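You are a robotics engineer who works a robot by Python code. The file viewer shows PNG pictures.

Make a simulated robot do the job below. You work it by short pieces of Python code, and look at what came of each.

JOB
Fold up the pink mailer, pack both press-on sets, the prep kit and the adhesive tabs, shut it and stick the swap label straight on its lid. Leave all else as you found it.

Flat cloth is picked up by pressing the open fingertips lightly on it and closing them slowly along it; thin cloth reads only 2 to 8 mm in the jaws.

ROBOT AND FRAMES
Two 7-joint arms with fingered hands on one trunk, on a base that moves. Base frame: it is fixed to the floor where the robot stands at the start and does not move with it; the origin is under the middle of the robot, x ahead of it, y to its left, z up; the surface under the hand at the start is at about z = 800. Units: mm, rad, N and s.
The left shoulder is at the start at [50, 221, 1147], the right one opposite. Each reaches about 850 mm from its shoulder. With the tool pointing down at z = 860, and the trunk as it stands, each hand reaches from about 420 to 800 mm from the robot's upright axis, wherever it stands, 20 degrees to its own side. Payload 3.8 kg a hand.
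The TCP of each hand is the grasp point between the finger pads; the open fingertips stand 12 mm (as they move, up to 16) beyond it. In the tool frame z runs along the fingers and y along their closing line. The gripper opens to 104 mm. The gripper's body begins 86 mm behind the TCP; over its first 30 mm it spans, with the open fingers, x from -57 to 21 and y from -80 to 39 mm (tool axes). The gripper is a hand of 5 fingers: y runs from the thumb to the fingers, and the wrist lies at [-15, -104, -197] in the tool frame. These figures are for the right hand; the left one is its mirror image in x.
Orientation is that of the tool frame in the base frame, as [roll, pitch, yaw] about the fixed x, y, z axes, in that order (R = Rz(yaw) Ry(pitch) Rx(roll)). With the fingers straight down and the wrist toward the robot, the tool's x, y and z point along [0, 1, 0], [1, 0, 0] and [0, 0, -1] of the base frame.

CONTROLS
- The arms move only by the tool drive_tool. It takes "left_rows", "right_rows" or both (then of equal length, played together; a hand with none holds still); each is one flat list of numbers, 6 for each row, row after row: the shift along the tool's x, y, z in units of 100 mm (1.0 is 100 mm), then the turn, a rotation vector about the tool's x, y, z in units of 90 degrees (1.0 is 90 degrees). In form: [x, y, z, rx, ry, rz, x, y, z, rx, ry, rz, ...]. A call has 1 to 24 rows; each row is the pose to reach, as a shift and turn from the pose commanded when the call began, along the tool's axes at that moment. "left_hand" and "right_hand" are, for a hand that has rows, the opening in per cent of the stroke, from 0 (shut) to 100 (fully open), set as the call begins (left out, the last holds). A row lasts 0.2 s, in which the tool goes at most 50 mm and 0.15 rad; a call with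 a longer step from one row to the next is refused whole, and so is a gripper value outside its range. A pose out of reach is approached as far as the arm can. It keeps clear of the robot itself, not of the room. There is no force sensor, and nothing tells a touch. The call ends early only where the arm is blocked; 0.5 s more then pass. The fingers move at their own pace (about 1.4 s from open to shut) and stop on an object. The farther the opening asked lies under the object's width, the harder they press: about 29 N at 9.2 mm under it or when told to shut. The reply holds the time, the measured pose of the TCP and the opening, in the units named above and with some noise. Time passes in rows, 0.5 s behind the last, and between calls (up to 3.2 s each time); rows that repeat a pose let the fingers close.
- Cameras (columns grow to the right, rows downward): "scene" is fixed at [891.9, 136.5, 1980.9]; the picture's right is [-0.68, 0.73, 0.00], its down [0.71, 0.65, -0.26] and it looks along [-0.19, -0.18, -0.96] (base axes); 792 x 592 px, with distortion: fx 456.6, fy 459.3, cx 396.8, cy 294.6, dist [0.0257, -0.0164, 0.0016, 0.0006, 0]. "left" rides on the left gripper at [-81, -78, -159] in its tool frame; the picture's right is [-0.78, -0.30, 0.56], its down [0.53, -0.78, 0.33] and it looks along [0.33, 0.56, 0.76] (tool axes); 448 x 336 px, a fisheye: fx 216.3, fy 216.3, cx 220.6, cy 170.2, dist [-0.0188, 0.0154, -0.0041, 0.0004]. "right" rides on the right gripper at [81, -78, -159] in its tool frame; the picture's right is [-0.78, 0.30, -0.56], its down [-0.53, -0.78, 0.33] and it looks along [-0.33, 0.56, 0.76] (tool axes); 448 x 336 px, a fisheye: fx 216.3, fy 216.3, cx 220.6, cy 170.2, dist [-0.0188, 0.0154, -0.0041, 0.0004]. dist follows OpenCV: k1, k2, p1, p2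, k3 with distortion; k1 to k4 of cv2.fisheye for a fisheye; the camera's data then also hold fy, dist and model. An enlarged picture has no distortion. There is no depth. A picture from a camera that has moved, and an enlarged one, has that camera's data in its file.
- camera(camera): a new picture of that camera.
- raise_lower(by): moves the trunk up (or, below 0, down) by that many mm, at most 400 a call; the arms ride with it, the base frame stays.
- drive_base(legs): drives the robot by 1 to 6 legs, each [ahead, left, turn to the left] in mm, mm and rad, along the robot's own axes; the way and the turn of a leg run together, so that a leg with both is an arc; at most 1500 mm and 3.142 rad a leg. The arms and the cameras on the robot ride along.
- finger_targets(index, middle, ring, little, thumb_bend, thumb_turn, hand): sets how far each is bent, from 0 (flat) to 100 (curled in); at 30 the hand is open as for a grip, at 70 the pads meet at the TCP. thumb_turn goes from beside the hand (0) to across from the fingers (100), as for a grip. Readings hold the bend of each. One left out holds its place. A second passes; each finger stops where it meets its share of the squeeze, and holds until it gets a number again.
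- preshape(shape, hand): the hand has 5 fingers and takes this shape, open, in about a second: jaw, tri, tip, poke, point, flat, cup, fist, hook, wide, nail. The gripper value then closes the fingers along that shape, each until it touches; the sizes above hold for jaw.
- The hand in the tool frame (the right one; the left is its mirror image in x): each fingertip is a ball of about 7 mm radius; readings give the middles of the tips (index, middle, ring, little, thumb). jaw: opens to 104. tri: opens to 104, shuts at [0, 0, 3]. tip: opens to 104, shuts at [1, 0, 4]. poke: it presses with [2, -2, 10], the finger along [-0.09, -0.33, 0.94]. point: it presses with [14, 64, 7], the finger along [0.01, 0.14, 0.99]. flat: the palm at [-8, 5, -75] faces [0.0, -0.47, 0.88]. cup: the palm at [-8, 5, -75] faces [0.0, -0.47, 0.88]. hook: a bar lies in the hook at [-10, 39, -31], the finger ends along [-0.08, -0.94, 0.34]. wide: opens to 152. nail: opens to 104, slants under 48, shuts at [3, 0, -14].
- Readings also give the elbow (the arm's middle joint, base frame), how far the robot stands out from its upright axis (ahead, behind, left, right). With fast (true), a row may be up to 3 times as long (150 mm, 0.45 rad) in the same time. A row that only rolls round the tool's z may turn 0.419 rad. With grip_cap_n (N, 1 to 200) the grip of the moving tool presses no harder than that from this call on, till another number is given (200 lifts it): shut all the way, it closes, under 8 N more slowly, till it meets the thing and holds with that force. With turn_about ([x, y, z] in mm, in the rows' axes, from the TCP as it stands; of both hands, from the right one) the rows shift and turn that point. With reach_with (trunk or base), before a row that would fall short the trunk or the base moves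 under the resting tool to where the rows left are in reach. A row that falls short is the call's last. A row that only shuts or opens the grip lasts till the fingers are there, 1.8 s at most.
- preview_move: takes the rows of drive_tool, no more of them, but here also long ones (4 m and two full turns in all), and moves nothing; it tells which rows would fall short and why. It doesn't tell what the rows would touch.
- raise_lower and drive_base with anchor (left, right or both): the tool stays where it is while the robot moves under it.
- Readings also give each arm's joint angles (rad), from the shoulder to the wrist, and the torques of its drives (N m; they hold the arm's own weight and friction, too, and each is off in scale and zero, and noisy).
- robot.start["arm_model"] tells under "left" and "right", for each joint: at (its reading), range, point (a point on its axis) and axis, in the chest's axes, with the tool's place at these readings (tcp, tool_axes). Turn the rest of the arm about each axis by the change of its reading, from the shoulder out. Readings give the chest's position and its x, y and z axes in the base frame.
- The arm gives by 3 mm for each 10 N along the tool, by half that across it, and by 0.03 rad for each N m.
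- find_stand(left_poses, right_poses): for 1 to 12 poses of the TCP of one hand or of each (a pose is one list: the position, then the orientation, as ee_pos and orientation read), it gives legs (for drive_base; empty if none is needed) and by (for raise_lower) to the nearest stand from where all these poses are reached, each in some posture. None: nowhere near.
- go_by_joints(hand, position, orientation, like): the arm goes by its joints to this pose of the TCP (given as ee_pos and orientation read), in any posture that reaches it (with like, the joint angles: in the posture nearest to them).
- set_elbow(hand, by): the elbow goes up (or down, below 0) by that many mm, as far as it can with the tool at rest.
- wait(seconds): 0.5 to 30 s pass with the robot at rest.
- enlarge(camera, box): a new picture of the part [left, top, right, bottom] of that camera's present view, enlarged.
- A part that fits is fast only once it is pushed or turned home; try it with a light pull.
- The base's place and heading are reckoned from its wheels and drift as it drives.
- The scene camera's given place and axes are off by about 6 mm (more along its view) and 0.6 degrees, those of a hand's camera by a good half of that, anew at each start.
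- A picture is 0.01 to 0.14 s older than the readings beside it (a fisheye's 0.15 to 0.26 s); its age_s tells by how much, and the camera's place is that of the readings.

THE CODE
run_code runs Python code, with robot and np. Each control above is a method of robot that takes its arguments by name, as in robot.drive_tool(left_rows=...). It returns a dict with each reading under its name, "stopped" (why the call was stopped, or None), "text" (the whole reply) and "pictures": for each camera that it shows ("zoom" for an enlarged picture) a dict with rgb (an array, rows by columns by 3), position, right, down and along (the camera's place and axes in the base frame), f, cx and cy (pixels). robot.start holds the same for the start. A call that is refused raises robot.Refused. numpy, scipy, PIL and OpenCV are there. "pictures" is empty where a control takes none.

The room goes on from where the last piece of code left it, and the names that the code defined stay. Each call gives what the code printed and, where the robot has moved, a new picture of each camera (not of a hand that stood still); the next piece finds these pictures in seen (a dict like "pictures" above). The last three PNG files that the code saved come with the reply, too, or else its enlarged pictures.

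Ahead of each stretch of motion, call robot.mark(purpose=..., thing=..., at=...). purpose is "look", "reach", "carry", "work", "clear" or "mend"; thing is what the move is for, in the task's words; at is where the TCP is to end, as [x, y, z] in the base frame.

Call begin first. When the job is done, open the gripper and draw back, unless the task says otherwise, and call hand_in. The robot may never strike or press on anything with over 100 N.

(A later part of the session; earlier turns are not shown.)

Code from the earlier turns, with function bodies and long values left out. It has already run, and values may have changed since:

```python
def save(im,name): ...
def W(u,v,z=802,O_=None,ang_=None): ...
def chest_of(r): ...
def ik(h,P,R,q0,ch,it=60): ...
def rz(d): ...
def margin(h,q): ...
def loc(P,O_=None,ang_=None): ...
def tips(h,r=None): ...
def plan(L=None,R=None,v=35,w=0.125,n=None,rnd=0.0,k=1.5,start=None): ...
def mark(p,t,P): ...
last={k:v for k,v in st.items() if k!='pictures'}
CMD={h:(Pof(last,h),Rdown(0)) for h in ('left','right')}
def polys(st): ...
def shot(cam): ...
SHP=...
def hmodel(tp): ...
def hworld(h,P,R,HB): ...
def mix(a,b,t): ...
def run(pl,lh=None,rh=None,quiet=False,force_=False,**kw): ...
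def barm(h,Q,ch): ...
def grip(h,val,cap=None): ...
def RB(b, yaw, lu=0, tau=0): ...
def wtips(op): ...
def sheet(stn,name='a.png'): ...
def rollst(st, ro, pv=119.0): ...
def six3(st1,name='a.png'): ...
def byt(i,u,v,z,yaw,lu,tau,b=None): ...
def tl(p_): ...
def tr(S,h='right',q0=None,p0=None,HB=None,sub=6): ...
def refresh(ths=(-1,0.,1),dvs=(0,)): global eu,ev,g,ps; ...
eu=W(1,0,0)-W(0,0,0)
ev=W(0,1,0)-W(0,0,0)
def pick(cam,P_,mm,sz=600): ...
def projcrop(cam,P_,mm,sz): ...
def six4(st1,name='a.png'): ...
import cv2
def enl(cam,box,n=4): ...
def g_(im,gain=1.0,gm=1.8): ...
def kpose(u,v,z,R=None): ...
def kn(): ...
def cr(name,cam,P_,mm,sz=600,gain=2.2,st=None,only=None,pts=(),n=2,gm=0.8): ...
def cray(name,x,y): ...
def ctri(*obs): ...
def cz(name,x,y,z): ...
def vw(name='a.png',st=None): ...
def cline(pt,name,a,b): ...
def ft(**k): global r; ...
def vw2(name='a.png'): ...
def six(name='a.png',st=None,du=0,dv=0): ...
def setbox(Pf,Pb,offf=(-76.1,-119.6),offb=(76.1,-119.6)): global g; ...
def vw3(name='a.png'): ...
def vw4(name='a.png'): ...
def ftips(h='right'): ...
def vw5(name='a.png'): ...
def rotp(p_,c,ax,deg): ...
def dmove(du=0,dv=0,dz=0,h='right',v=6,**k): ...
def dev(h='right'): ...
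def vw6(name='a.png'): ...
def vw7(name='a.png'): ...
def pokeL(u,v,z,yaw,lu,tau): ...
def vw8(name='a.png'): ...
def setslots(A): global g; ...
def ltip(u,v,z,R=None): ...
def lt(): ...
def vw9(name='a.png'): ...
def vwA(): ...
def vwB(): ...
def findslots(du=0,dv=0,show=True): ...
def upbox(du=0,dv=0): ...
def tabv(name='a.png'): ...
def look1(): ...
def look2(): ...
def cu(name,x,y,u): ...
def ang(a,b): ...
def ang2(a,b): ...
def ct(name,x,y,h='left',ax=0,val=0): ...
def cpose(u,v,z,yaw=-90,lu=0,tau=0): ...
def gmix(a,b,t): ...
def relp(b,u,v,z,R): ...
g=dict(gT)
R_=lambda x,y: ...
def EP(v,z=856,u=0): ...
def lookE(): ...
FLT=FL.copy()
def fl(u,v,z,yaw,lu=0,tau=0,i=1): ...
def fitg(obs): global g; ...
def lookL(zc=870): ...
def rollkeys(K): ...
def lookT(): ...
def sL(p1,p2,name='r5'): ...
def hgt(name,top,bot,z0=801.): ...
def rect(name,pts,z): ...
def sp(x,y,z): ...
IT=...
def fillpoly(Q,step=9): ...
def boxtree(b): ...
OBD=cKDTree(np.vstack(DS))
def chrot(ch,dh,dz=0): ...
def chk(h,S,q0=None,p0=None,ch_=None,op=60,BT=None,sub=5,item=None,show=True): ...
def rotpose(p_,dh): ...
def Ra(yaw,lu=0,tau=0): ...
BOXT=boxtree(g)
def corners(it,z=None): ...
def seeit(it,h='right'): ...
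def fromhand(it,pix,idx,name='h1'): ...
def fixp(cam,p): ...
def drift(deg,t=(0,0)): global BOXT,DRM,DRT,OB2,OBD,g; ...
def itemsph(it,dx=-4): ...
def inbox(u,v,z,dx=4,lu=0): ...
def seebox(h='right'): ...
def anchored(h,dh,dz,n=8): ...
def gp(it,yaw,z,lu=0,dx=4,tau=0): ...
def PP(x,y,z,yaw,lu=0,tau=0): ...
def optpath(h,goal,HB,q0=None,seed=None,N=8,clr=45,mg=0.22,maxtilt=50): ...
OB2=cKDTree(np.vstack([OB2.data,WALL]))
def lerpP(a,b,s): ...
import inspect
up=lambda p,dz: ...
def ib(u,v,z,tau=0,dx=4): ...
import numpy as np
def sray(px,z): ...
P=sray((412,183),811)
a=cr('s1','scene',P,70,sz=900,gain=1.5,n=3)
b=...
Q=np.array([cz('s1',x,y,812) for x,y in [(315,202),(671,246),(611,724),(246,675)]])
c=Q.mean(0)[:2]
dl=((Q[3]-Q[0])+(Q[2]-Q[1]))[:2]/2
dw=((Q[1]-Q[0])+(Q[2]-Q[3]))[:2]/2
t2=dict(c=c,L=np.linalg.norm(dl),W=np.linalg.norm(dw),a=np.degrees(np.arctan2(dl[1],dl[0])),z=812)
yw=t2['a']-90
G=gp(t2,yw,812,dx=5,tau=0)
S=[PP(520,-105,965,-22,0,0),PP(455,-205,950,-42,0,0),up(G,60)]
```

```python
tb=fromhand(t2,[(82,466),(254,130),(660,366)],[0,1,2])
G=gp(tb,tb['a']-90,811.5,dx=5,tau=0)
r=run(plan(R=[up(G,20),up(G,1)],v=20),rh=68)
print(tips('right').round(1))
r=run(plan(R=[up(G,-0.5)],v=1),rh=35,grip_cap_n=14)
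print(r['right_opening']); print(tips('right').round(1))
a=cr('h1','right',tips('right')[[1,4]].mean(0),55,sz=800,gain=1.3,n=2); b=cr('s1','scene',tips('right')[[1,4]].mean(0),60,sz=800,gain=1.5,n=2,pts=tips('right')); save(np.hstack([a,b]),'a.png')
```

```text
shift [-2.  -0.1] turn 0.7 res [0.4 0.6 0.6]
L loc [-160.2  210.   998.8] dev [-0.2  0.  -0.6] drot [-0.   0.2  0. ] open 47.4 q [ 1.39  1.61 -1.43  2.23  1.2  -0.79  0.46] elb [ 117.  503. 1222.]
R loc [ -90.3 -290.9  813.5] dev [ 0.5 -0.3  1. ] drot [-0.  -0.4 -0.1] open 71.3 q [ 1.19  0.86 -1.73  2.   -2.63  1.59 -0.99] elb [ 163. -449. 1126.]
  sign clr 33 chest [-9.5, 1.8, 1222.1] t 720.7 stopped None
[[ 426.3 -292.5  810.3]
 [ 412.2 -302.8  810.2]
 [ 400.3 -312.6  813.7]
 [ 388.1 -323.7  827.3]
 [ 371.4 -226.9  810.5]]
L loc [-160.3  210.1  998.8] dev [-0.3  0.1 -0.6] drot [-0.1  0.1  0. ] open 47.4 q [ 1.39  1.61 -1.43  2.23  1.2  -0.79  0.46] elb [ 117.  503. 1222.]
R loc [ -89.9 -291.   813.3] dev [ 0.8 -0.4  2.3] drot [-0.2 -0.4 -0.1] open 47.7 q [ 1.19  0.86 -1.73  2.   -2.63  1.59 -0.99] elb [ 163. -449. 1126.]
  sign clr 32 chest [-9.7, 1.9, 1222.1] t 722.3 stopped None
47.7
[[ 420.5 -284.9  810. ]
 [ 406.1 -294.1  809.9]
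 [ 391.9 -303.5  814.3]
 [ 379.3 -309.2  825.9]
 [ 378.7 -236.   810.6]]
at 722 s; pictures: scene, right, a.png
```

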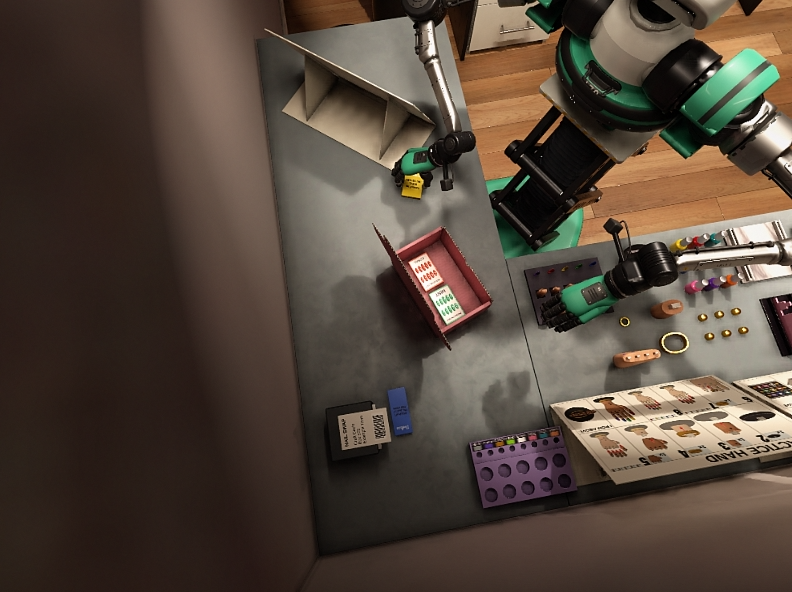

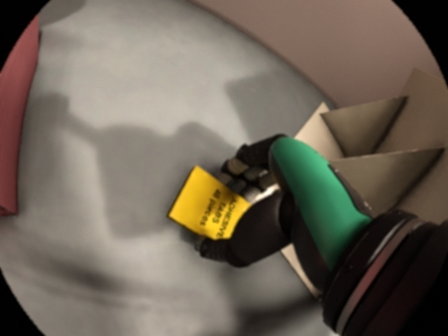

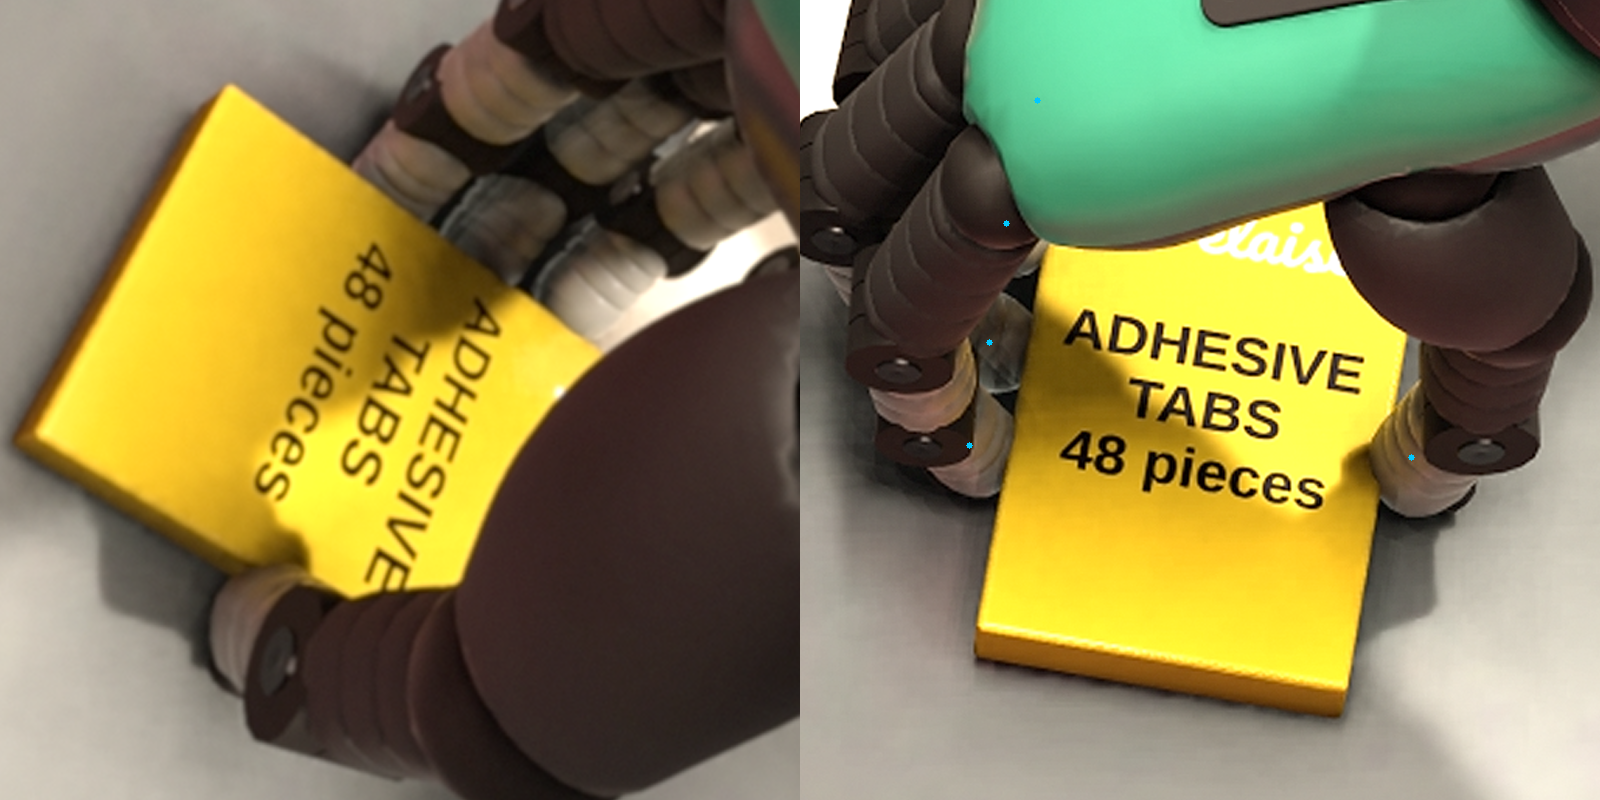

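```python
mark('carry','adhesive tabs',ib(10,-48,827,0,5)[0])
S=[up(G,55),PP(450,-205,945,-42,0,0),PP(520,-110,950,-22,0,0),ib(10,-48,905,0,5),ib(10,-48,860,0,5)]
q=chk('right',S,op=47,item=itemsph(tb))
r=run(plan(R=S,v=30))
print(r['right_opening'])
a=cr('h1','right',W(10,-48,830),90,sz=900,gain=1.3,n=2); b=cr('s1','scene',W(0,-40,850),110,sz=900,gain=1.7,n=2,pts=tips('right')); save(np.hstack([a,b]),'a.png')
```

```text
right e0 m0.25 sign36/7 box104/105 d520
  e0 m0.31 sign49/57 box132/84 d490
  e0 m0.34 sign51/108 box76/55 d386
  e0 m0.44 sign40/186 box40/19 d321
  e0 m0.38 sign35/223 box33/14 d317 [ 1.35  0.22 -1.66  1.34 -2.48  1.26 -1.64] elbow [ 271. -296. 1132.]
L loc [-160.1  210.   998.8] dev [-0.1  0.1 -0.6] drot [-0.   0.2  0. ] open 47.4 q [ 1.39  1.61 -1.43  2.23  1.2  -0.79  0.46] elb [ 117.  503. 1222.]
R loc [ 10.9 -42.3 861.4] dev [0.9 0.7 1.4] drot [ 0.  -0.2 -0.1] open 47.7 q [ 1.35  0.22 -1.67  1.34 -2.48  1.26 -1.63] elb [ 272. -298. 1132.]
  sign clr 34 chest [-9.4, 1.8, 1222.1] t 725.9 stopped None
47.7
at 726 s; pictures: scene, right, a.png
```

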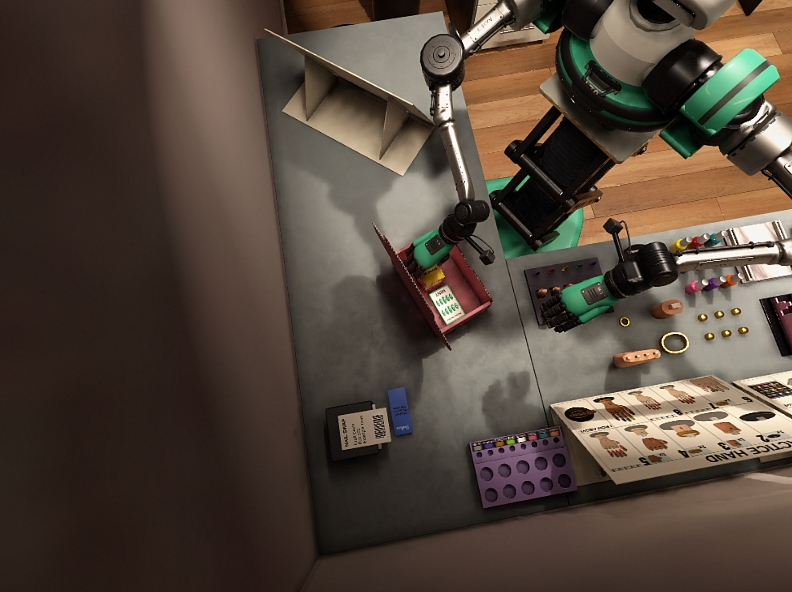

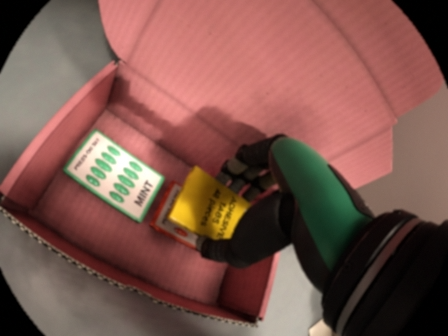

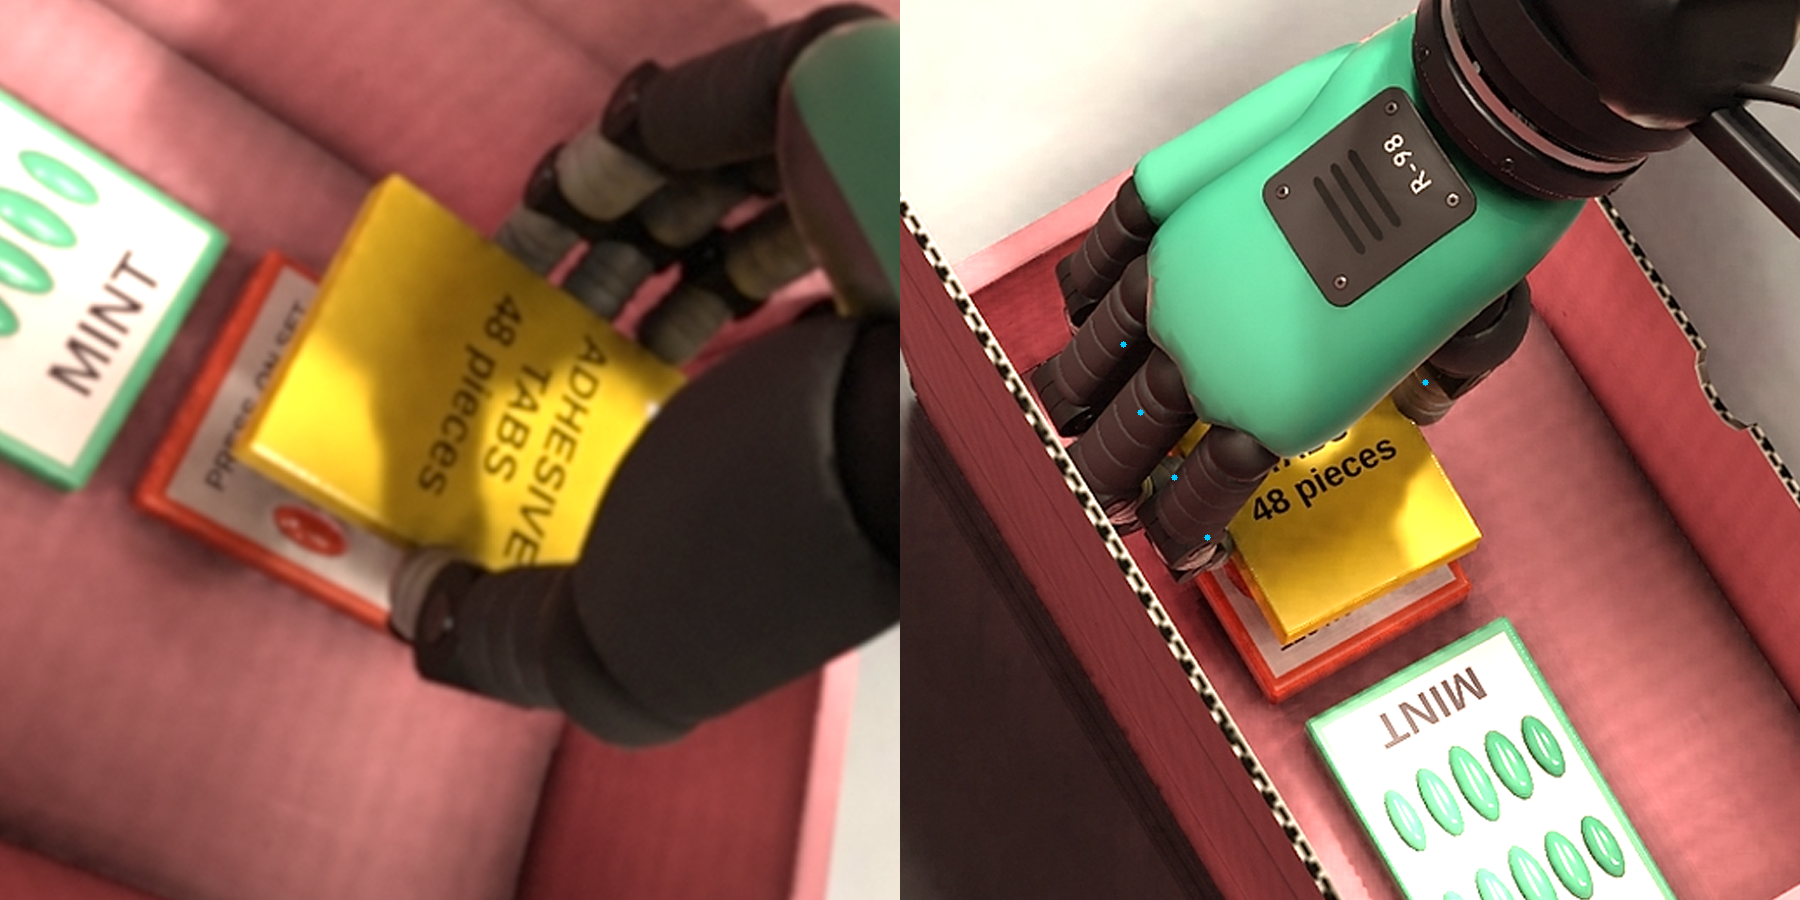

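```python
r=run(plan(R=[ib(10,-50,834,0,5),ib(10,-50,827,0,5)],v=15))
mark('clear','adhesive tabs',ib(5,-50,940,0,5)[0])
grip('right',62)
r=run(plan(R=[ib(10,-50,870,0,5),ib(-5,-50,940,0,5)],v=30))
a=cr('h1','right',W(10,-10,830),120,sz=900,gain=1.3,n=2); b=cr('s1','scene',W(0,0,850),150,sz=900,gain=1.7,n=2); save(np.hstack([a,b]),'a.png')
```

```text
L loc [-160.3  210.   998.8] dev [-0.2 -0.  -0.6] drot [-0.   0.2  0. ] open 47.4 q [ 1.38  1.61 -1.44  2.22  1.19 -0.79  0.47] elb [ 118.  504. 1221.]
R loc [ 10.8 -45.5 827.8] dev [ 0.8 -0.5  0.8] drot [ 0.  -0.2 -0.1] open 47.7 q [ 1.28  0.2  -1.67  1.27 -2.54  1.2  -1.62] elb [ 265. -289. 1115.]
  sign clr 31 chest [-9.8, 1.4, 1225.4] t 727.3 stopped None
right opening 65.1 None
L loc [-160.2  210.1  998.7] dev [-0.2  0.1 -0.7] drot [-0.   0.2  0. ] open 47.4 q [ 1.38  1.61 -1.44  2.22  1.19 -0.79  0.47] elb [ 118.  504. 1221.]
R loc [ -5.  -45.  939.5] dev [-0.   0.  -0.5] drot [ 0.1 -0.4 -0.1] open 65.7 q [ 1.45  0.29 -1.58  1.52 -2.4   1.41 -1.65] elb [ 273. -316. 1168.]
  sign clr 45 chest [-9.7, 1.4, 1225.4] t 730.2 stopped None
at 730 s; pictures: scene, right, a.png
```

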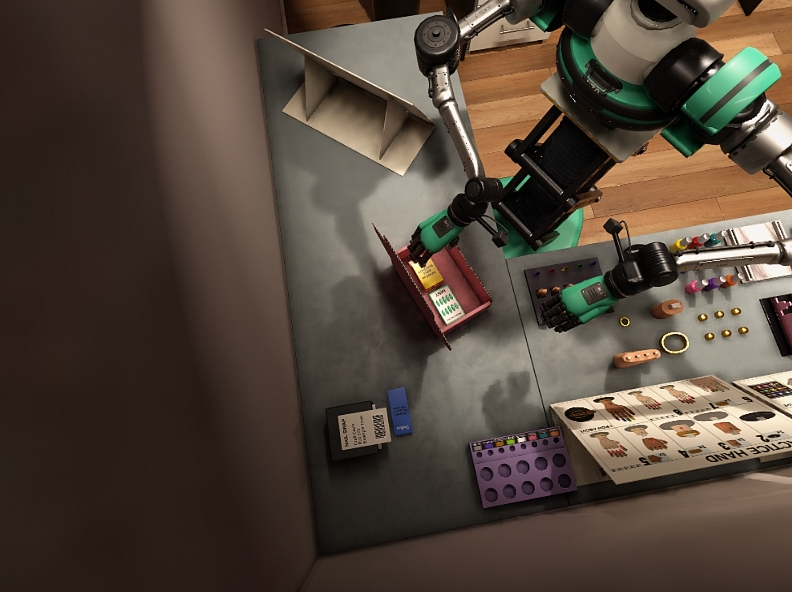

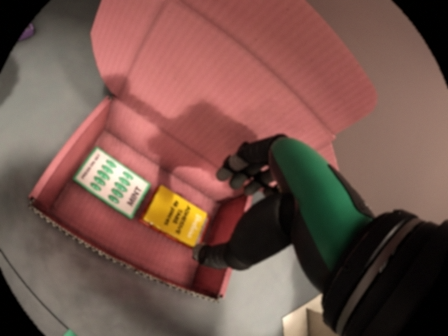

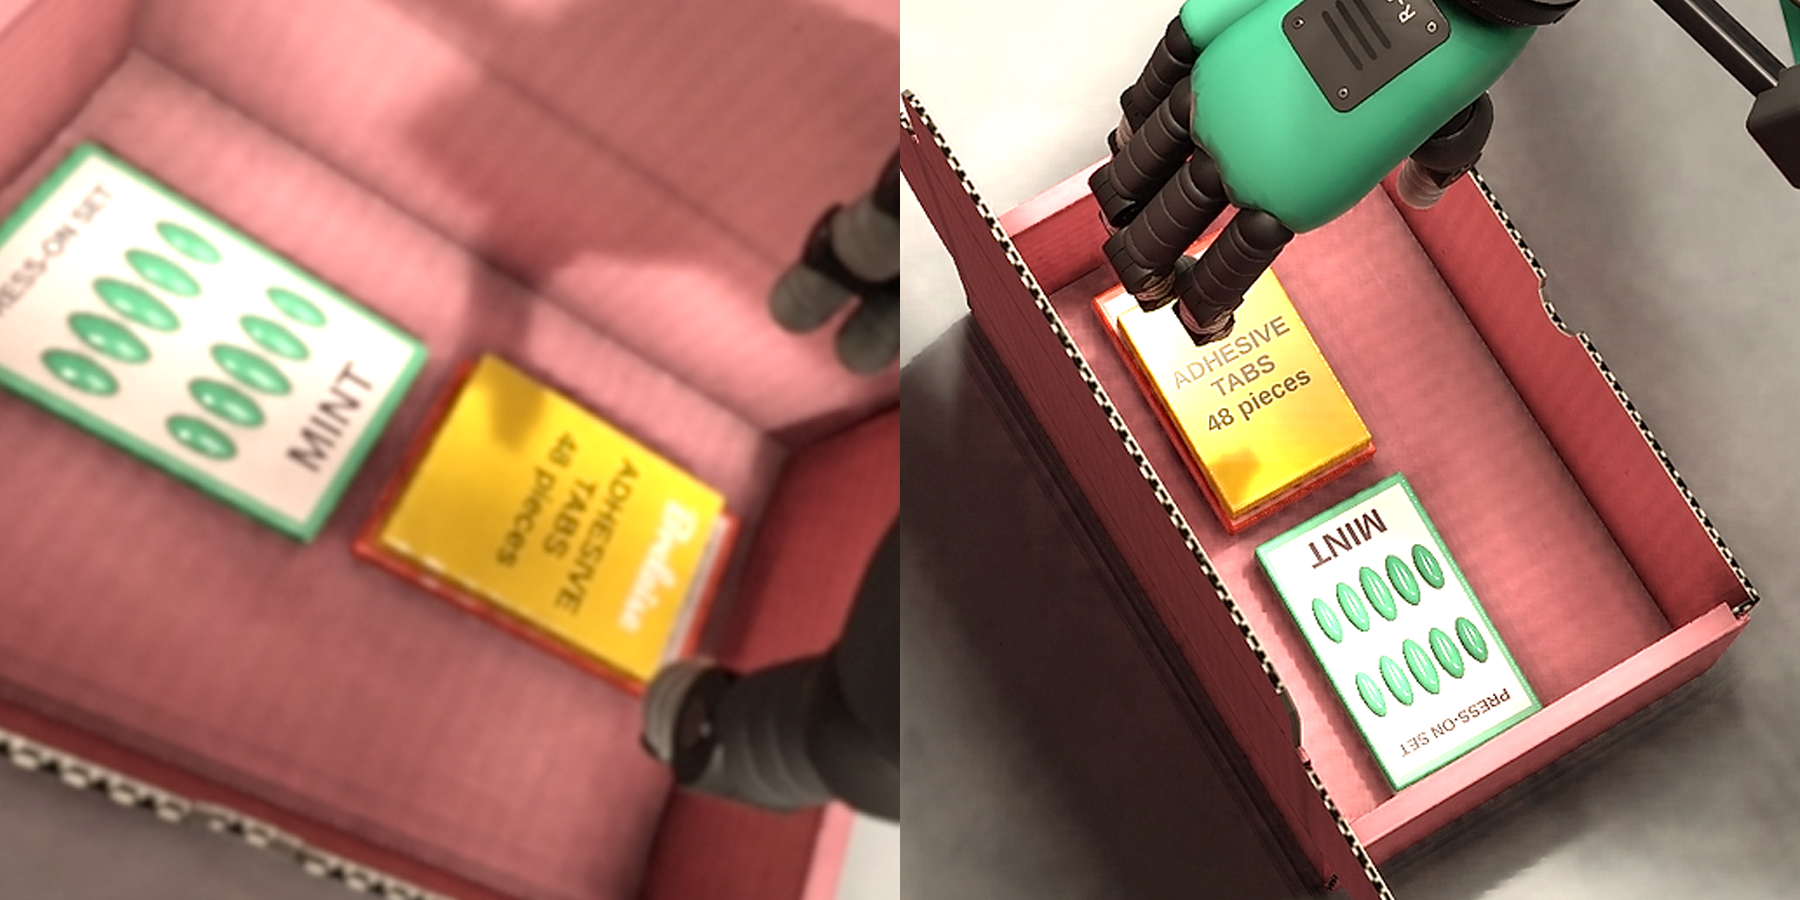

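```python
k=IT['kit']; print(k)
a=cr('s1','scene',np.r_[k['c'],830]+[50,-20,0],140,sz=1100,gain=1.9,n=3,pts=corners(k)); save(a,'a.png')
print({kk:v for kk,v in last.items() if kk not in('pictures','text')})
```

```text
{'c': array([878.79, 127.23]), 'L': np.float64(109.2), 'W': np.float64(44.1), 'a': np.float64(52.75), 'a2': np.float64(52.7), 'z': 811}
{'stopped': None, 'clock': 730.2, 'left_ee_pos': [479.1, 237.1, 998.7], 'left_orientation': [3.055, -0.002, 1.141], 'left_opening': 47.4, 'left_shape': 'wide', 'left_bend': [52.0, 52.0, 52.0, 52.0, 52.0, 100.0], 'left_fingertips': [[-5.9, 31.8, 3.9], [11.1, 30.9, 3.8], [27.0, 32.1, 0.6], [42.9, 32.3, -11.7], [0.6, -31.9, 3.0]], 'left_joint angles': [1.384, 1.606, -1.436, 2.224, 1.194, -0.787, 0.466], 'left_joint torques': [4.92, 2.5, 9.08, 0.53, -0.42, 0.96, -0.06], 'left_elbow': [117.5, 504.4, 1220.7], 'right_ee_pos': [551.3, -52.6, 939.5], 'right_orientation': [3.136, -0.004, 1.266], 'right_opening': 65.7, 'right_shape': 'jaw', 'right_bend': [45.0, 45.0, 45.0, 45.0, 45.0, 99.0], 'right_fingertips': [[5.8, 38.5, 4.1], [-11.0, 39.1, 3.0], [-27.3, 41.0, -0.4], [-42.9, 42.2, -12.5], [0.0, -39.8, 2.8]], 'right_joint angles': [1.447, 0.288, -1.583, 1.52, -2.402, 1.414, -1.653], 'right_joint torques': [15.86, -1.98, 6.88, 1.0, -0.61, 0.02, 0.01], 'right_elbow': [272.8, -315.6, 1167.7], 'trunk travel left (down, up)': [-295.0, 161.0], 'robot x, y, heading': [0.6, 1.2, -0.133], 'stands out': [621.0, 342.0, 580.0, 346.0], 'chest position': [-9.7, 1.4, 1225.4], 'chest axes': [[0.9887, -0.133, -0.069], [0.1333, 0.9911, -0.0001], [0.0684, -0.0091, 0.9976]], 'arm_model': {'left': {'at': [1.00566, 0.68225, -0.3927, 2.20959, 0.80303, -2.00835, 0.74543], 'range': [[-1.15192, 2.96706], [-0.40143, 2.56563], [-2.56563, 2.56563], [0.03491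, 2.51327], [-2.86234, 2.86234], [-2.00713, 2.00713], [-3.00197, 3.00197]], 'point': [[39.7, 152.1, 0.2], [39.7, 221.1, 0.2], [97.1, 276.3, -36.2], [251.8, 396.5, -101.8], [297.5, 341.7, -19.3], [335.3, 204.7, 152.5], [374.3, 204.7, 113.7]], 'axis': [[0.0, -1.0, 0.0], [0.5353, 0.0, 0.8447], [-0.6556, -0.6306, 0.4154], [0.2873, -0.717, -0.6351], [-0.1698, 0.6144, -0.7705], [-0.4786, -0.7349, -0.4805], [-0.7084, -0.0002, 0.7059]], 'slides': [False, False, False, False, False, False, False], 'tcp': [466.5, 189.7, -28.1], 'tool_axes': [[-0.0001, 1.0, 0.0001], [0.99, 0.0001, 0.1409], [0.1409, 0.0001, -0.99]]}, 'right': {'at': [1.38632, 0.81472, -0.98105, 2.06211, -2.20226, 1.67464, -2.12459], 'range': [[-1.15192, 2.96706], [-0.40143, 2.56563], [-2.56563, 2.56563], [0.03491, 2.51327], [-2.86234, 2.86234], [-2.00713, 2.00713], [-3.00197, 3.00197]], 'point': [[39.7, -152.1, 0.2], [39.7, -221.1, 0.2], [98.8, -284.9, -10.8], [257.2, -416.7, -23.6], [315.6, -338.9, 25.8], [381.5, -150.3, 124.7], [420.5, -150.3, 85.9]], 'axis': [[0.0, -1.0, 0.0], [-0.1832, 0.0, -0.9831], [0.6744, -0.7276, -0.1257], [-0.2455, -0.3815, 0.8911], [0.2958, 0.846, 0.4437], [-0.6002, 0.5259, -0.6026], [0.7085, -0.0001, -0.7057]], 'slides': [False, False, False, False, False, False, False], 'tcp': [512.8, -135.3, -55.8], 'tool_axes': [[0.0001, 1.0, 0.0], [0.99, -0.0001, 0.1411], [0.1411, -0.0001, -0.99]]}}, 'taken': '', "left joints allow a turn about the tool's z of": [3.491, -2.269], "right joints allow a turn about the tool's z of": [1.396, -1.047], 'stopped in row 12 (left hand)': 'the arm was blocked; the commanded pose is now the measured one', 'left hand out of reach, approached as far as the arm can': 'row 2 (row 2: the arm is stretched; short by 8.0 mm and 0.035 rad)', 'stopped in row 4 (right hand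)': 'the arm was blocked; the commanded pose is now the measured one'}
at 730 s; pictures: a.png
```

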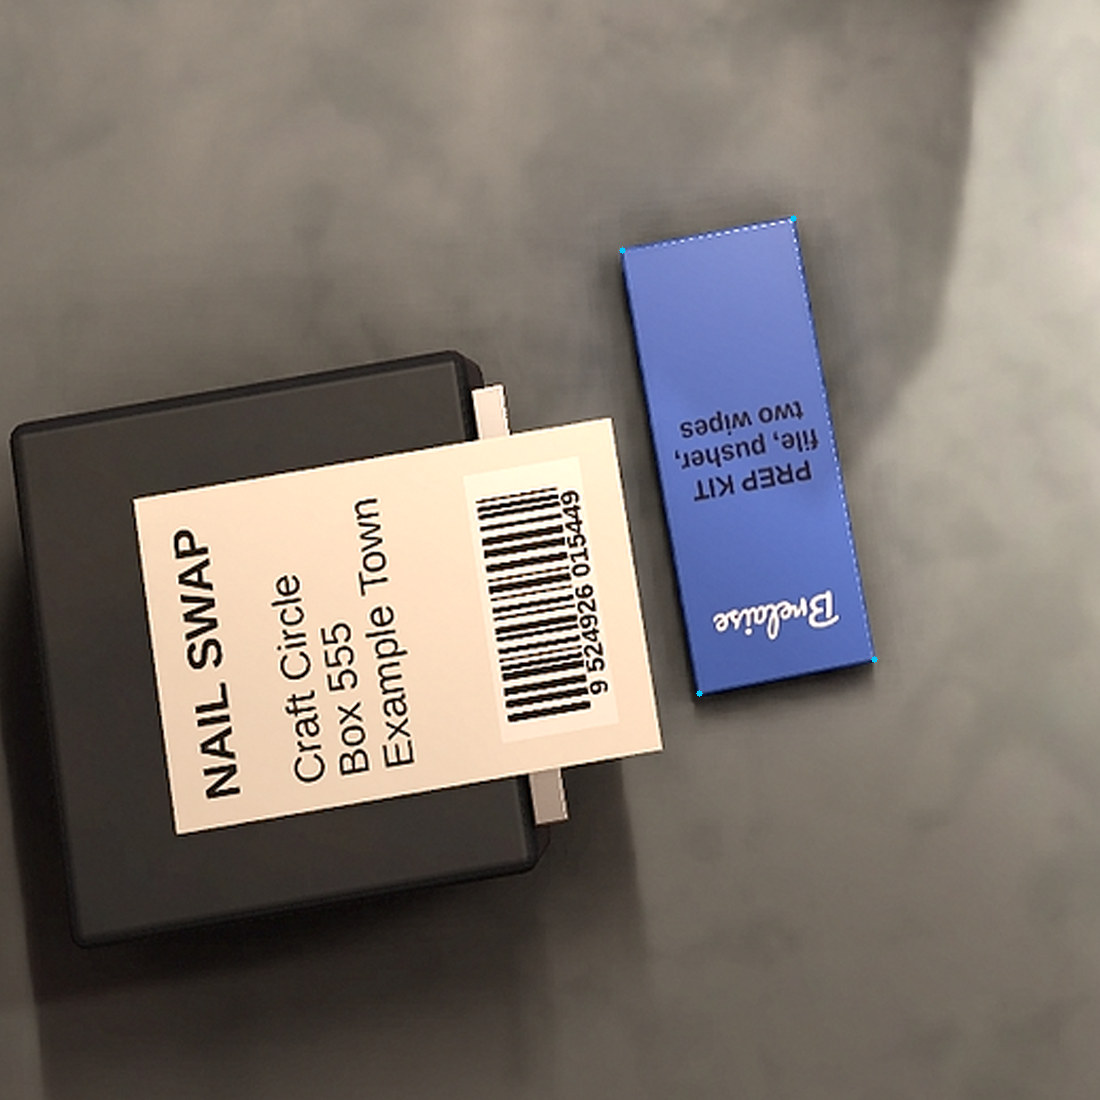

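```python
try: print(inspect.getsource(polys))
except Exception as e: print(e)
Q=polys(g)
for kk in Q: print(kk,np.array([loc(x) for x in Q[kk]]).round(0).tolist())
a=cr('h1','right',W(85,20,960),230,sz=950,gain=1.6,n=3,st=g,only=['lid','T','dL','dR','B'])
b=cr('h2','left',W(85,20,940),230,sz=950,gain=1.6,n=3,st=g,only=['lid','T','dL','dR','B'])
save(np.hstack([a,b]),'a.png')
```

```text
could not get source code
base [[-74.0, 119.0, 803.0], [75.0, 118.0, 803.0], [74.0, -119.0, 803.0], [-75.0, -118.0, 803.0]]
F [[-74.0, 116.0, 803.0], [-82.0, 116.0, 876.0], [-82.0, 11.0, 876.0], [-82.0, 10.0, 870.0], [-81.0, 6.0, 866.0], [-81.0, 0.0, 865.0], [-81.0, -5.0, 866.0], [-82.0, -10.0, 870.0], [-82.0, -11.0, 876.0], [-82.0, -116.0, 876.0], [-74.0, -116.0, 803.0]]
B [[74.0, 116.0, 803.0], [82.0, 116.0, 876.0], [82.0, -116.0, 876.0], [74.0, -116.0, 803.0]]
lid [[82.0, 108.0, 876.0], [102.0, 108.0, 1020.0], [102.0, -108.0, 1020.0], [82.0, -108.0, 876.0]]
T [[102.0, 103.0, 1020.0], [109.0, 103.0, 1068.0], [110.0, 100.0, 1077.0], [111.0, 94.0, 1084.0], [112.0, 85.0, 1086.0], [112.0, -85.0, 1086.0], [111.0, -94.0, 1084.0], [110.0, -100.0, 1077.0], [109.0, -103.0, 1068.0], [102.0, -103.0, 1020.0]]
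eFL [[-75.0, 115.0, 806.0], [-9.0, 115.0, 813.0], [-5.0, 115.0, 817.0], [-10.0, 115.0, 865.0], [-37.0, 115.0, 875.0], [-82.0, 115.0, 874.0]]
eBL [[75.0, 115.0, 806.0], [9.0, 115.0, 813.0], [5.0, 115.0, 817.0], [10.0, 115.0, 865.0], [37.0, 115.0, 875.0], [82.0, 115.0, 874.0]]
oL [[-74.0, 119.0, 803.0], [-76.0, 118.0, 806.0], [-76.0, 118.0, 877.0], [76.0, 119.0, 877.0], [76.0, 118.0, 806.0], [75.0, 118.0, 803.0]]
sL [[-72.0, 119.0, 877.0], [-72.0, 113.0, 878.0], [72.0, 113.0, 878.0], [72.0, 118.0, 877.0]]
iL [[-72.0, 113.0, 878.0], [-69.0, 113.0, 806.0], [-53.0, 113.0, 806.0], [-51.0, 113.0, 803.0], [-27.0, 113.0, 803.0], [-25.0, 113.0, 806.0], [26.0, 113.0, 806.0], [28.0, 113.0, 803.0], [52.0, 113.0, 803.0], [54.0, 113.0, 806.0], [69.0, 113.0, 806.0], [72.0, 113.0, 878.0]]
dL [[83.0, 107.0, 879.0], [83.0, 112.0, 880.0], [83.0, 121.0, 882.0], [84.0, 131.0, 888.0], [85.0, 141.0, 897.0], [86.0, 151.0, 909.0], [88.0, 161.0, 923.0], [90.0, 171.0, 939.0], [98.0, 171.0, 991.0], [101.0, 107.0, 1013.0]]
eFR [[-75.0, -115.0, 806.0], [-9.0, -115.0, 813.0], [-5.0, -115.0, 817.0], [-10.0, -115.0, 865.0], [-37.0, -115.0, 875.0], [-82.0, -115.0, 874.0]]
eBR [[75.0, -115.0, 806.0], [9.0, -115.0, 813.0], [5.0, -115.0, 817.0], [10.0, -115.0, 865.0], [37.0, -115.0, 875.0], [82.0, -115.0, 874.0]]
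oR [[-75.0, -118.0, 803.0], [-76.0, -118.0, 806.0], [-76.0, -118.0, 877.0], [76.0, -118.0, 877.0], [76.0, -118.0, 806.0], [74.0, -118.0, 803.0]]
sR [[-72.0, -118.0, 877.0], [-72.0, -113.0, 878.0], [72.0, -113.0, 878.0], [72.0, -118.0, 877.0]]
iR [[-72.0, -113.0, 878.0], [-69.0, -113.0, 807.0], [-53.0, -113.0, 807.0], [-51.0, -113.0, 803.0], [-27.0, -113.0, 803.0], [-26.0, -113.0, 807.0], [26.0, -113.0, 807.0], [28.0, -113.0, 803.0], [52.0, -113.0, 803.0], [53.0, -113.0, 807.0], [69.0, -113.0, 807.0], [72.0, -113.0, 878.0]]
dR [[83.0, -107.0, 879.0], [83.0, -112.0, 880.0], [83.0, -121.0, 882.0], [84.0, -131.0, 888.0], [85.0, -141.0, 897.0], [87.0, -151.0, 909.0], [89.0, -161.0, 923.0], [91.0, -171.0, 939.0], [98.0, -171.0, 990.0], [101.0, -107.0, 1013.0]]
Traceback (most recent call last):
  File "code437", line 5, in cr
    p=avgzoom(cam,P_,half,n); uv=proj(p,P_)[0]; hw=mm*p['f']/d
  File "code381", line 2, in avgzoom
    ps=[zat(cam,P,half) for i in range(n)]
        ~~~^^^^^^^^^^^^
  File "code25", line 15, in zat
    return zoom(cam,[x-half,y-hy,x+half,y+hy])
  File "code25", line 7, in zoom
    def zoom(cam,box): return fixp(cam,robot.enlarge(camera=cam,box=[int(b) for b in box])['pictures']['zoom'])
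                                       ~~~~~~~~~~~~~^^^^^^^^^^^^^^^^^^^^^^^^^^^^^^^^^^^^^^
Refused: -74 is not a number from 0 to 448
at 730 s; pictures: none, as the robot has not moved
```

```python
print(np.array(FLT).round(1)); print(SHP.keys())
print(hmodel(wtips(40)).round(0).tolist())
```

```text
[[-11.9  96.1 -25. ]
 [ 10.2 104.9 -18.2]
 [ 33.5  98.3 -23.5]
 [ 55.9  75.1 -35.7]
 [-41.3  57.3 -47.7]]
dict_keys(['jaw', 'shut', 'wide', 'nail', 'j20'])
[[6.0, 27.0, 4.0, 8.0], [-11.0, 27.0, 4.0, 8.0], [-27.0, 28.0, 0.0, 8.0], [-42.0, 28.0, -15.0, 8.0], [0.0, -28.0, 3.0, 8.0], [11.0, 35.0, -77.0, 11.0], [10.0, 36.0, -61.0, 10.0], [9.0, 36.0, -44.0, 10.0], [8.0, 35.0, -30.0, 9.0], [7.0, 32.0, -17.0, 8.0], [7.0, 30.0, -6.0, 8.0], [-9.0, 37.0, -76.0, 11.0], [-9.0, 46.0, -59.0, 10.0], [-10.0, 49.0, -42.0, 10.0], [-10.0, 48.0, -28.0, 9.0], [-10.0, 43.0, -15.0, 8.0], [-11.0, 35.0, -5.0, 8.0], [-28.0, 33.0, -78.0, 11.0], [-28.0, 42.0, -62.0, 10.0], [-28.0, 45.0, -46.0, 10.0], [-28.0, 45.0, -32.0, 9.0], [-28.0, 41.0, -19.0, 8.0], [-27.0, 35.0, -9.0, 8.0], [-45.0, 25.0, -83.0, 11.0], [-44.0, 30.0, -70.0, 10.0], [-44.0, 33.0, -56.0, 10.0], [-43.0, 33.0, -44.0, 9.0], [-43.0, 32.0, -33.0, 8.0], [-43.0, 31.0, -23.0, 8.0], [8.0, -15.0, -98.0, 20.0], [6.0, -27.0, -79.0, 19.0], [5.0, -35.0, -60.0, 15.0], [3.0, -37.0, -42.0, 11.0], [2.0, -36.0, -25.0, 10.0], [1.0, -33.0, -10.0, 8.0], [6.0, 18.0, -87.0, 15.0], [6.0, -3.0, -98.0, 17.0], [6.0, -24.0, -110.0, 19.0], [-16.0, 18.0, -87.0, 15.0], [-16.0, -3.0, -98.0, 17.0], [-16.0, -24.0, -110.0, 19.0], [-40.0, 18.0, -87.0, 15.0], [-40.0, -3.0, -98.0, 17.0], [-40.0, -24.0, -110.0, 19.0], [-15.0, -49.0, -142.0, 39.0], [-15.0, -65.0, -158.0, 39.0], [-15.0, -80.0, -173.0, 39.0], [10.0, -104.0, -197.0, 44.0], [-40.0, -104.0, -197.0, 44.0], [84.0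, -85.0, -168.0, 25.0], [55.0, -85.0, -172.0, 12.0], [35.0, -85.0, -175.0, 12.0]]
at 730 s; pictures: none, as the robot has not moved
```

```python
ch=chest_of(last)
k=IT['kit']; ka=np.radians(k['a']); es=np.array([np.cos(ka),np.sin(ka),0]); en=np.array([np.sin(ka),-np.cos(ka),0]); kc=np.r_[k['c'],0]
def Rfn(f,n):
    f=f/np.linalg.norm(f); n=n-f*(n@f); n/=np.linalg.norm(n)
    y=0.883*f-0.469*n; z=0.469*f+0.883*n; return np.c_[np.cross(y,z),y,z]
def flatpose(h,u,v,z,al=25,pit=30,i=1):
    s=1 if h=='right' else -1   # inward = s*ev
    a=np.radians(al); p=np.radians(pit)
    hd=np.cos(a)*eu+s*np.sin(a)*ev; n=-np.sin(a)*eu+s*np.cos(a)*ev
    f=np.cos(p)*hd+np.sin(p)*np.array([0,0,-1.]); R=Rfn(f,n); T=np.array(FLT[i])*([-1,1,1] if h=='right' else [1,1,1])
    return (W(u,v,z)-R@T,R)
def labelpose(yaw,pitch=0):
    z=rz(yaw)@np.array([np.cos(np.radians(pitch)),0,-np.sin(np.radians(pitch))]); y=np.array([0,0,-1.]); y=y-z*(y@z); y/=np.linalg.norm(y)
    return (np.array([930,127,876.]),np.c_[np.cross(y,z),y,z])
def reach(h,poses,ch_,q=None,p0=None):
    q=np.array(last[h+'_joint angles']) if q is None else q; pv=p0 or CMD[h]; out=[]
    for p_ in poses:
        for t_ in np.linspace(0,1,7)[1:]: q,e=ik(h,*mix(pv,p_,t_),q,ch_)
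        pv=p_; B,rr,pts=barm(h,q[None],ch_); out.append('e%.0f m%.2f s%.0f b%.0f'%(e*300,margin(h,q),(OB2.query(B[0])[0]-rr).min(),(BOXT.query(B[0])[0]-rr).min()))
    return out,q.round(2)
drag0=(kc-8*en+[0,0,822],Ra(-15,32,0))
kit2=dict(k,c=np.array([800,190.]))
Gk=(np.r_[kit2['c'],812]+Ra(-37)@[-4,0,0],Ra(-37))
plc=(W(10,35,827),RB(g,0,0,0))
for dh in (-0.3,-0.45,-0.6,-0.75):
  for dz in (0,-80,-140):
    c_=chrot(ch,dh,dz); qL,eL=anchored('left',dh,dz); qR,eR=anchored('right',dh,dz)
    print('dh',dh,'dz',dz,'anch %.0f %.0f'%(eL,eR))
    print('   L',reach('left',[drag0,Gk,plc,flatpose('left',105,175,965),flatpose('left',-15,116,915),labelpose(-20)],c_,qL))
    print('   R',reach('right',[flatpose('right',105,-175,965),flatpose('right',45,-116,975),flatpose('right',-15,-116,915)],c_,qR))
```

```text
dh -0.3 dz 0 anch 0 0
   L (['e67 m0.08 s231 b-19', 'e38 m0.00 s155 b43', 'e159 m0.00 s234 b-36', 'e102 m0.00 s64 b63', 'e179 m0.00 s31 b67', 'e226 m0.10 s117 b33'], array([ 1.19,  0.35,  2.46,  0.21, -1.73, -0.38,  2.39]))
   R (['e0 m0.91 s-14 b67', 'e0 m0.66 s30 b107', 'e0 m0.42 s46 b73'], array([ 0.73,  0.56, -1.13,  1.93, -2.44,  0.6 , -1.18]))
dh -0.3 dz -80 anch 0 0
   L (['e0 m0.61 s192 b-25', 'e0 m0.01 s148 b31', 'e132 m0.00 s234 b-36', 'e64 m0.00 s105 b44', 'e0 m0.17 s213 b72', 'e76 m0.00 s199 b-8'], array([-1.15,  2.57,  0.21,  1.02,  2.86, -0.03,  2.88]))
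   R (['e0 m0.88 s-22 b66', 'e0 m0.66 s30 b107', 'e0 m0.47 s47 b73'], array([ 0.83,  0.56, -1.05,  2.05, -2.36,  0.78, -1.13]))
dh -0.3 dz -140 anch 0 0
   L (['e0 m0.82 s178 b-25', 'e0 m0.53 s149 b31', 'e0 m0.56 s226 b29', 'e0 m0.35 s136 b65', 'e0 m0.40 s195 b72', 'e12 m0.00 s220 b-14'], array([ 1.44,  0.41, -1.69,  0.03,  2.31, -0.58,  2.47]))
   R (['e0 m0.85 s-25 b66', 'e0 m0.65 s23 b107', 'e0 m0.42 s47 b73'], array([ 0.93,  0.53, -0.97,  2.09, -2.28,  0.92, -1.09]))
dh -0.45 dz 0 anch 0 0
   L (['e25 m0.00 s168 b-24', 'e0 m0.27 s148 b31', 'e47 m0.00 s301 b6', 'e85 m0.00 s111 b50', 'e86 m0.00 s227 b21', 'e73 m0.00 s163 b9'], array([ 1.1 ,  0.55,  2.47,  0.03, -1.55, -0.41,  2.3 ]))
   R (['e0 m0.67 s-17 b67', 'e0 m0.69 s27 b107', 'e0 m0.55 s45 b73'], array([ 0.77,  0.39, -1.17,  1.81, -2.31,  0.62, -1.37]))
dh -0.45 dz -80 anch 0 0
   L (['e0 m0.88 s183 b-25', 'e0 m0.00 s148 b31', 'e146 m0.00 s218 b-38', 'e89 m0.00 s83 b36', 'e0 m0.37 s217 b72', 'e0 m0.23 s214 b-2'], array([ 1.37,  0.85, -1.73,  0.52,  2.11, -0.33,  2.77]))
   R (['e0 m0.65 s-24 b66', 'e0 m0.65 s29 b107', 'e0 m0.59 s45 b73'], array([ 0.85,  0.37, -1.07,  1.92, -2.28,  0.81, -1.29]))
dh -0.45 dz -140 anch 0 0
   L (['e0 m1.04 s173 b-25', 'e0 m0.76 s150 b31', 'e0 m0.44 s216 b29', 'e0 m0.49 s135 b65', 'e0 m0.33 s195 b72', 'e0 m0.03 s199 b-4'], array([ 1.04,  0.83, -0.53,  0.72,  1.02, -0.69,  2.98]))
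   R (['e0 m0.62 s-28 b66', 'e0 m0.61 s29 b107', 'e0 m0.55 s46 b73'], array([ 0.94,  0.33, -1.  ,  1.97, -2.23,  0.94, -1.24]))
dh -0.6 dz 0 anch 60 110
   L (['e0 m0.00 s179 b-25', 'e0 m0.65 s149 b31', 'e0 m0.04 s287 b29', 'e0 m0.35 s137 b65', 'e0 m0.04 s198 b72', 'e149 m0.00 s101 b56'], array([ 2.97,  2.4 , -2.57,  1.43,  1.02, -0.68,  2.85]))
   R (['e0 m0.41 s-19 b67', 'e0 m0.46 s25 b107', 'e0 m0.59 s45 b73'], array([ 0.72,  0.19, -1.12,  1.68, -2.21,  0.71, -1.62]))
dh -0.6 dz -80 anch 36 103
   L (['e0 m0.10 s178 b-25', 'e0 m0.53 s149 b31', 'e28 m0.00 s313 b12', 'e0 m0.00 s149 b65', 'e0 m0.24 s217 b72', 'e0 m0.15 s214 b1'], array([ 1.69,  1.11, -2.41,  0.81,  2.71, -0.15,  2.57]))
   R (['e0 m0.53 s-16 b67', 'e0 m0.57 s29 b107', 'e0 m0.70 s46 b73'], array([ 1.22,  0.3 , -1.44,  1.8 , -2.12,  0.56, -1.16]))
dh -0.6 dz -140 anch 0 89
   L (['e0 m0.07 s179 b-25', 'e0 m0.15 s150 b31', 'e0 m0.19 s204 b29', 'e0 m0.34 s134 b65', 'e0 m0.00 s194 b72', 'e0 m0.00 s214 b-4'], array([ 1.99,  1.17, -2.57,  0.94,  2.24, -0.21,  3.  ]))
   R (['e0 m0.51 s-22 b66', 'e0 m0.54 s29 b107', 'e0 m0.67 s46 b73'], array([ 1.25,  0.28, -1.31,  1.84, -2.05,  0.71, -1.17]))
dh -0.75 dz 0 anch 69 231
   L (['e0 m0.00 s179 b-25', 'e0 m0.63 s149 b31', 'e28 m0.00 s312 b15', 'e105 m0.00 s116 b32', 'e118 m0.00 s215 b-0', 'e149 m0.00 s240 b-27'], array([ 1.9 ,  0.54,  2.57,  1.12, -2.86,  0.06,  3.  ]))
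   R (['e0 m0.27 s-11 b67', 'e0 m0.38 s25 b107', 'e0 m0.52 s45 b73'], array([ 1.11,  0.11, -1.55,  1.56, -1.96,  0.43, -1.48]))
dh -0.75 dz -80 anch 140 222
   L (['e0 m0.35 s177 b-25', 'e0 m0.17 s149 b31', 'e125 m0.00 s245 b-27', 'e0 m0.00 s149 b65', 'e0 m0.05 s216 b72', 'e0 m0.00 s214 b-4'], array([ 1.65,  1.43, -2.19,  0.97,  2.08, -0.15,  3.  ]))
   R (['e0 m0.24 s-21 b66', 'e0 m0.31 s25 b107', 'e0 m0.47 s45 b73'], array([ 0.98,  0.07, -1.23,  1.67, -2.07,  0.77, -1.5 ]))
dh -0.75 dz -140 anch 192 211
   L (['e0 m0.29 s177 b-25', 'e0 m0.48 s150 b31', 'e31 m0.00 s315 b9', 'e0 m0.00 s149 b65', 'e35 m0.00 s198 b62', 'e0 m0.00 s214 b-4'], array([-0.54,  1.8 , -0.06,  1.08,  2.24, -0.17,  3.  ]))
   R (['e0 m0.29 s-21 b66', 'e0 m0.37 s27 b107', 'e0 m0.53 s46 b73'], array([ 1.36,  0.13, -1.42,  1.71, -1.89,  0.62, -1.27]))
at 730 s; pictures: none, as the robot has not moved
```

```python
HB0=hmodel(wtips(40)); REST=HB0[-18:]
FLR=np.array(FLT)*[-1,1,1]
KNK=np.array([[11,35,-77],[-9,37,-76],[-28,33,-78],[-45,25,-83],[8,-15,-98.]])
HF=np.vstack([np.r_[KNK[i]+(FLR[i]-KNK[i])*t_, (11-3.5*t_) if i<4 else (20-12*t_)] for i in range(5) for t_ in np.linspace(0,1,7)]+[REST])
def chk2(h,S,HB,q0=None,p0=None,ch_=None,BT=None,sub=6,skip=0):
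    ch_=ch_ or chest_of(last); q=np.array(last[h+'_joint angles'] if q0 is None else q0,float); pv=p0 or CMD[h]; BT=BT or BOXT; out=[]
    for p_ in S:
        m=[999]*5; em=0; mg=9
        for t_ in np.arange(1,sub+1)/sub:
            pp_=mix(pv,p_,t_); q,e=ik(h,*pp_,q,ch_); em=max(em,e*300); mg=min(mg,margin(h,q))
            B,rr,pts=barm(h,q[None],ch_); H=hworld(h,*pp_,HB); A=np.c_[B[0],rr]
            c=lambda T,X:(T.query(X[:,:3])[0]-X[:,3]).min()
            m=np.minimum(m,[c(OB2,A),c(OB2,H),c(BT,A),c(BT,H[skip:]),min(c(OBD,H),c(OBD,A))])
        pv=p_; out.append('e%.0f m%.2f s%.0f/%.0f b%.0f/%.0f d%.0f'%(em,mg,*m))
    print(h,' | '.join(out),q.round(2),'elb',pts[0,3].round()); return q
dh,dz=-0.45,-120; c_=chrot(ch,dh,dz)
def anch2(h,pose,q,dh,dz,n=10):
    mm=9;ss=999
    for i in range(1,2*n+1):
        c2=chrot(ch,dh*min(1,i/n),dz*max(0,i/n-1)); q,e=ik(h,*pose,q,c2); B,rr,_=barm(h,q[None],c2); ss=min(ss,(OB2.query(B[0])[0]-rr).min()); mm=min(mm,margin(h,q))
    print(h,'anch e%.0f m%.2f s%.0f'%(e*300,mm,ss),q.round(2)); return q
qL=anch2('left',CMD['left'],np.array(last['left_joint angles']),dh,dz)
def tipsat(c,yaw,z,op=80,lu=3):
    R=Ra(yaw,lu,0); T=wtips(op)[[0,1]].mean(0)*[-1,1,1]; return (np.r_[c[:2],z]-R@T,R)
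D0=tipsat(kc-6*en+2*es,-50,820); D1=tipsat(np.array([822,195,0])-6*en+2*es,-50,820)
Gk=(np.array([822,195,812.])+Ra(-37)@[-4,0,0],Ra(-37))
q=chk2('left',[PP(640,300,960,-45),up(D0,70),D0,D1,up(Gk,15),Gk],hmodel(wtips(80)),qL,ch_=c_)
for pit in (40,50,60):
  for al in (15,22):
    print(pit,al)
    S=[flatpose('right',105,-178,965,al,pit),flatpose('right',75,-160,968,al,pit),flatpose('right',45,-112,985,al,pit),flatpose('right',-15,-112,915,al,pit)]
    q,_=ik('right',*S[0],np.array([.9,.35,-1.05,1.9,-2.25,.9,-1.25]),c_)
    chk2('right',S,HF,q,S[0],c_,skip=35)
```

```text
left anch e0 m0.05 s264 [ 1.42  2.5  -1.16  2.42  1.79 -0.89  0.15]
left e0 m0.17 s129/118 b158/134 d277 | e25 m0.00 s116/121 b59/62 d31 | e38 m0.00 s174/190 b29/36 d17 | e40 m0.00 s88/103 b42/47 d34 | e0 m0.54 s99/114 b27/28 d53 | e0 m0.50 s153/163 b27/28 d53 [ 1.05  0.82 -0.14  0.53  0.98 -1.14 -0.76] elb [ 417.  241. 1014.]
40 15
right e0 m0.55 s-2/29 b63/77 d398 | e0 m0.55 s1/30 b66/79 d398 | e0 m0.50 s25/51 b88/98 d387 | e0 m0.51 s56/96 b78/85 d391 [ 1.05  0.22 -1.09  1.9  -2.35  1.12 -0.9 ] elb [  90. -371.  954.]
40 22
right e0 m0.57 s-4/21 b64/78 d398 | e0 m0.58 s-3/20 b66/80 d398 | e0 m0.54 s13/31 b85/96 d387 | e0 m0.57 s44/69 b81/88 d391 [ 1.08  0.28 -1.09  1.87 -2.17  1.05 -1.07] elb [  83. -386.  963.]
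50 15
right e0 m0.45 s12/69 b59/75 d398 | e0 m0.46 s14/69 b62/76 d398 | e0 m0.41 s27/80 b83/93 d387 | e0 m0.44 s51/104 b89/97 d390 [ 1.18  0.15 -1.08  1.76 -2.16  1.24 -0.89] elb [ 116. -365.  985.]
50 22
right e0 m0.46 s15/67 b60/75 d397 | e0 m0.47 s15/64 b62/77 d397 | e0 m0.44 s23/69 b80/91 d387 | e0 m0.47 s41/80 b91/100 d389 [ 1.2   0.19 -1.08  1.73 -2.01  1.2  -1.06] elb [ 111. -375.  991.]
60 15
right e0 m0.31 s30/113 b57/63 d395 | e0 m0.32 s31/111 b59/67 d395 | e0 m0.30 s37/116 b77/87 d384 | e0 m0.34 s47/111 b95/99 d386 [ 1.28  0.06 -1.06  1.57 -1.99  1.35 -0.92] elb [ 140. -349. 1013.]
60 22
right e0 m0.30 s33/114 b58/72 d394 | e0 m0.31 s33/107 b59/74 d394 | e0 m0.32 s37/111 b75/86 d383 | e0 m0.35 s40/94 b93/97 d385 [ 1.3   0.09 -1.06  1.54 -1.87  1.34 -1.07] elb [ 138. -356. 1018.]
at 730 s; pictures: none, as the robot has not moved
```

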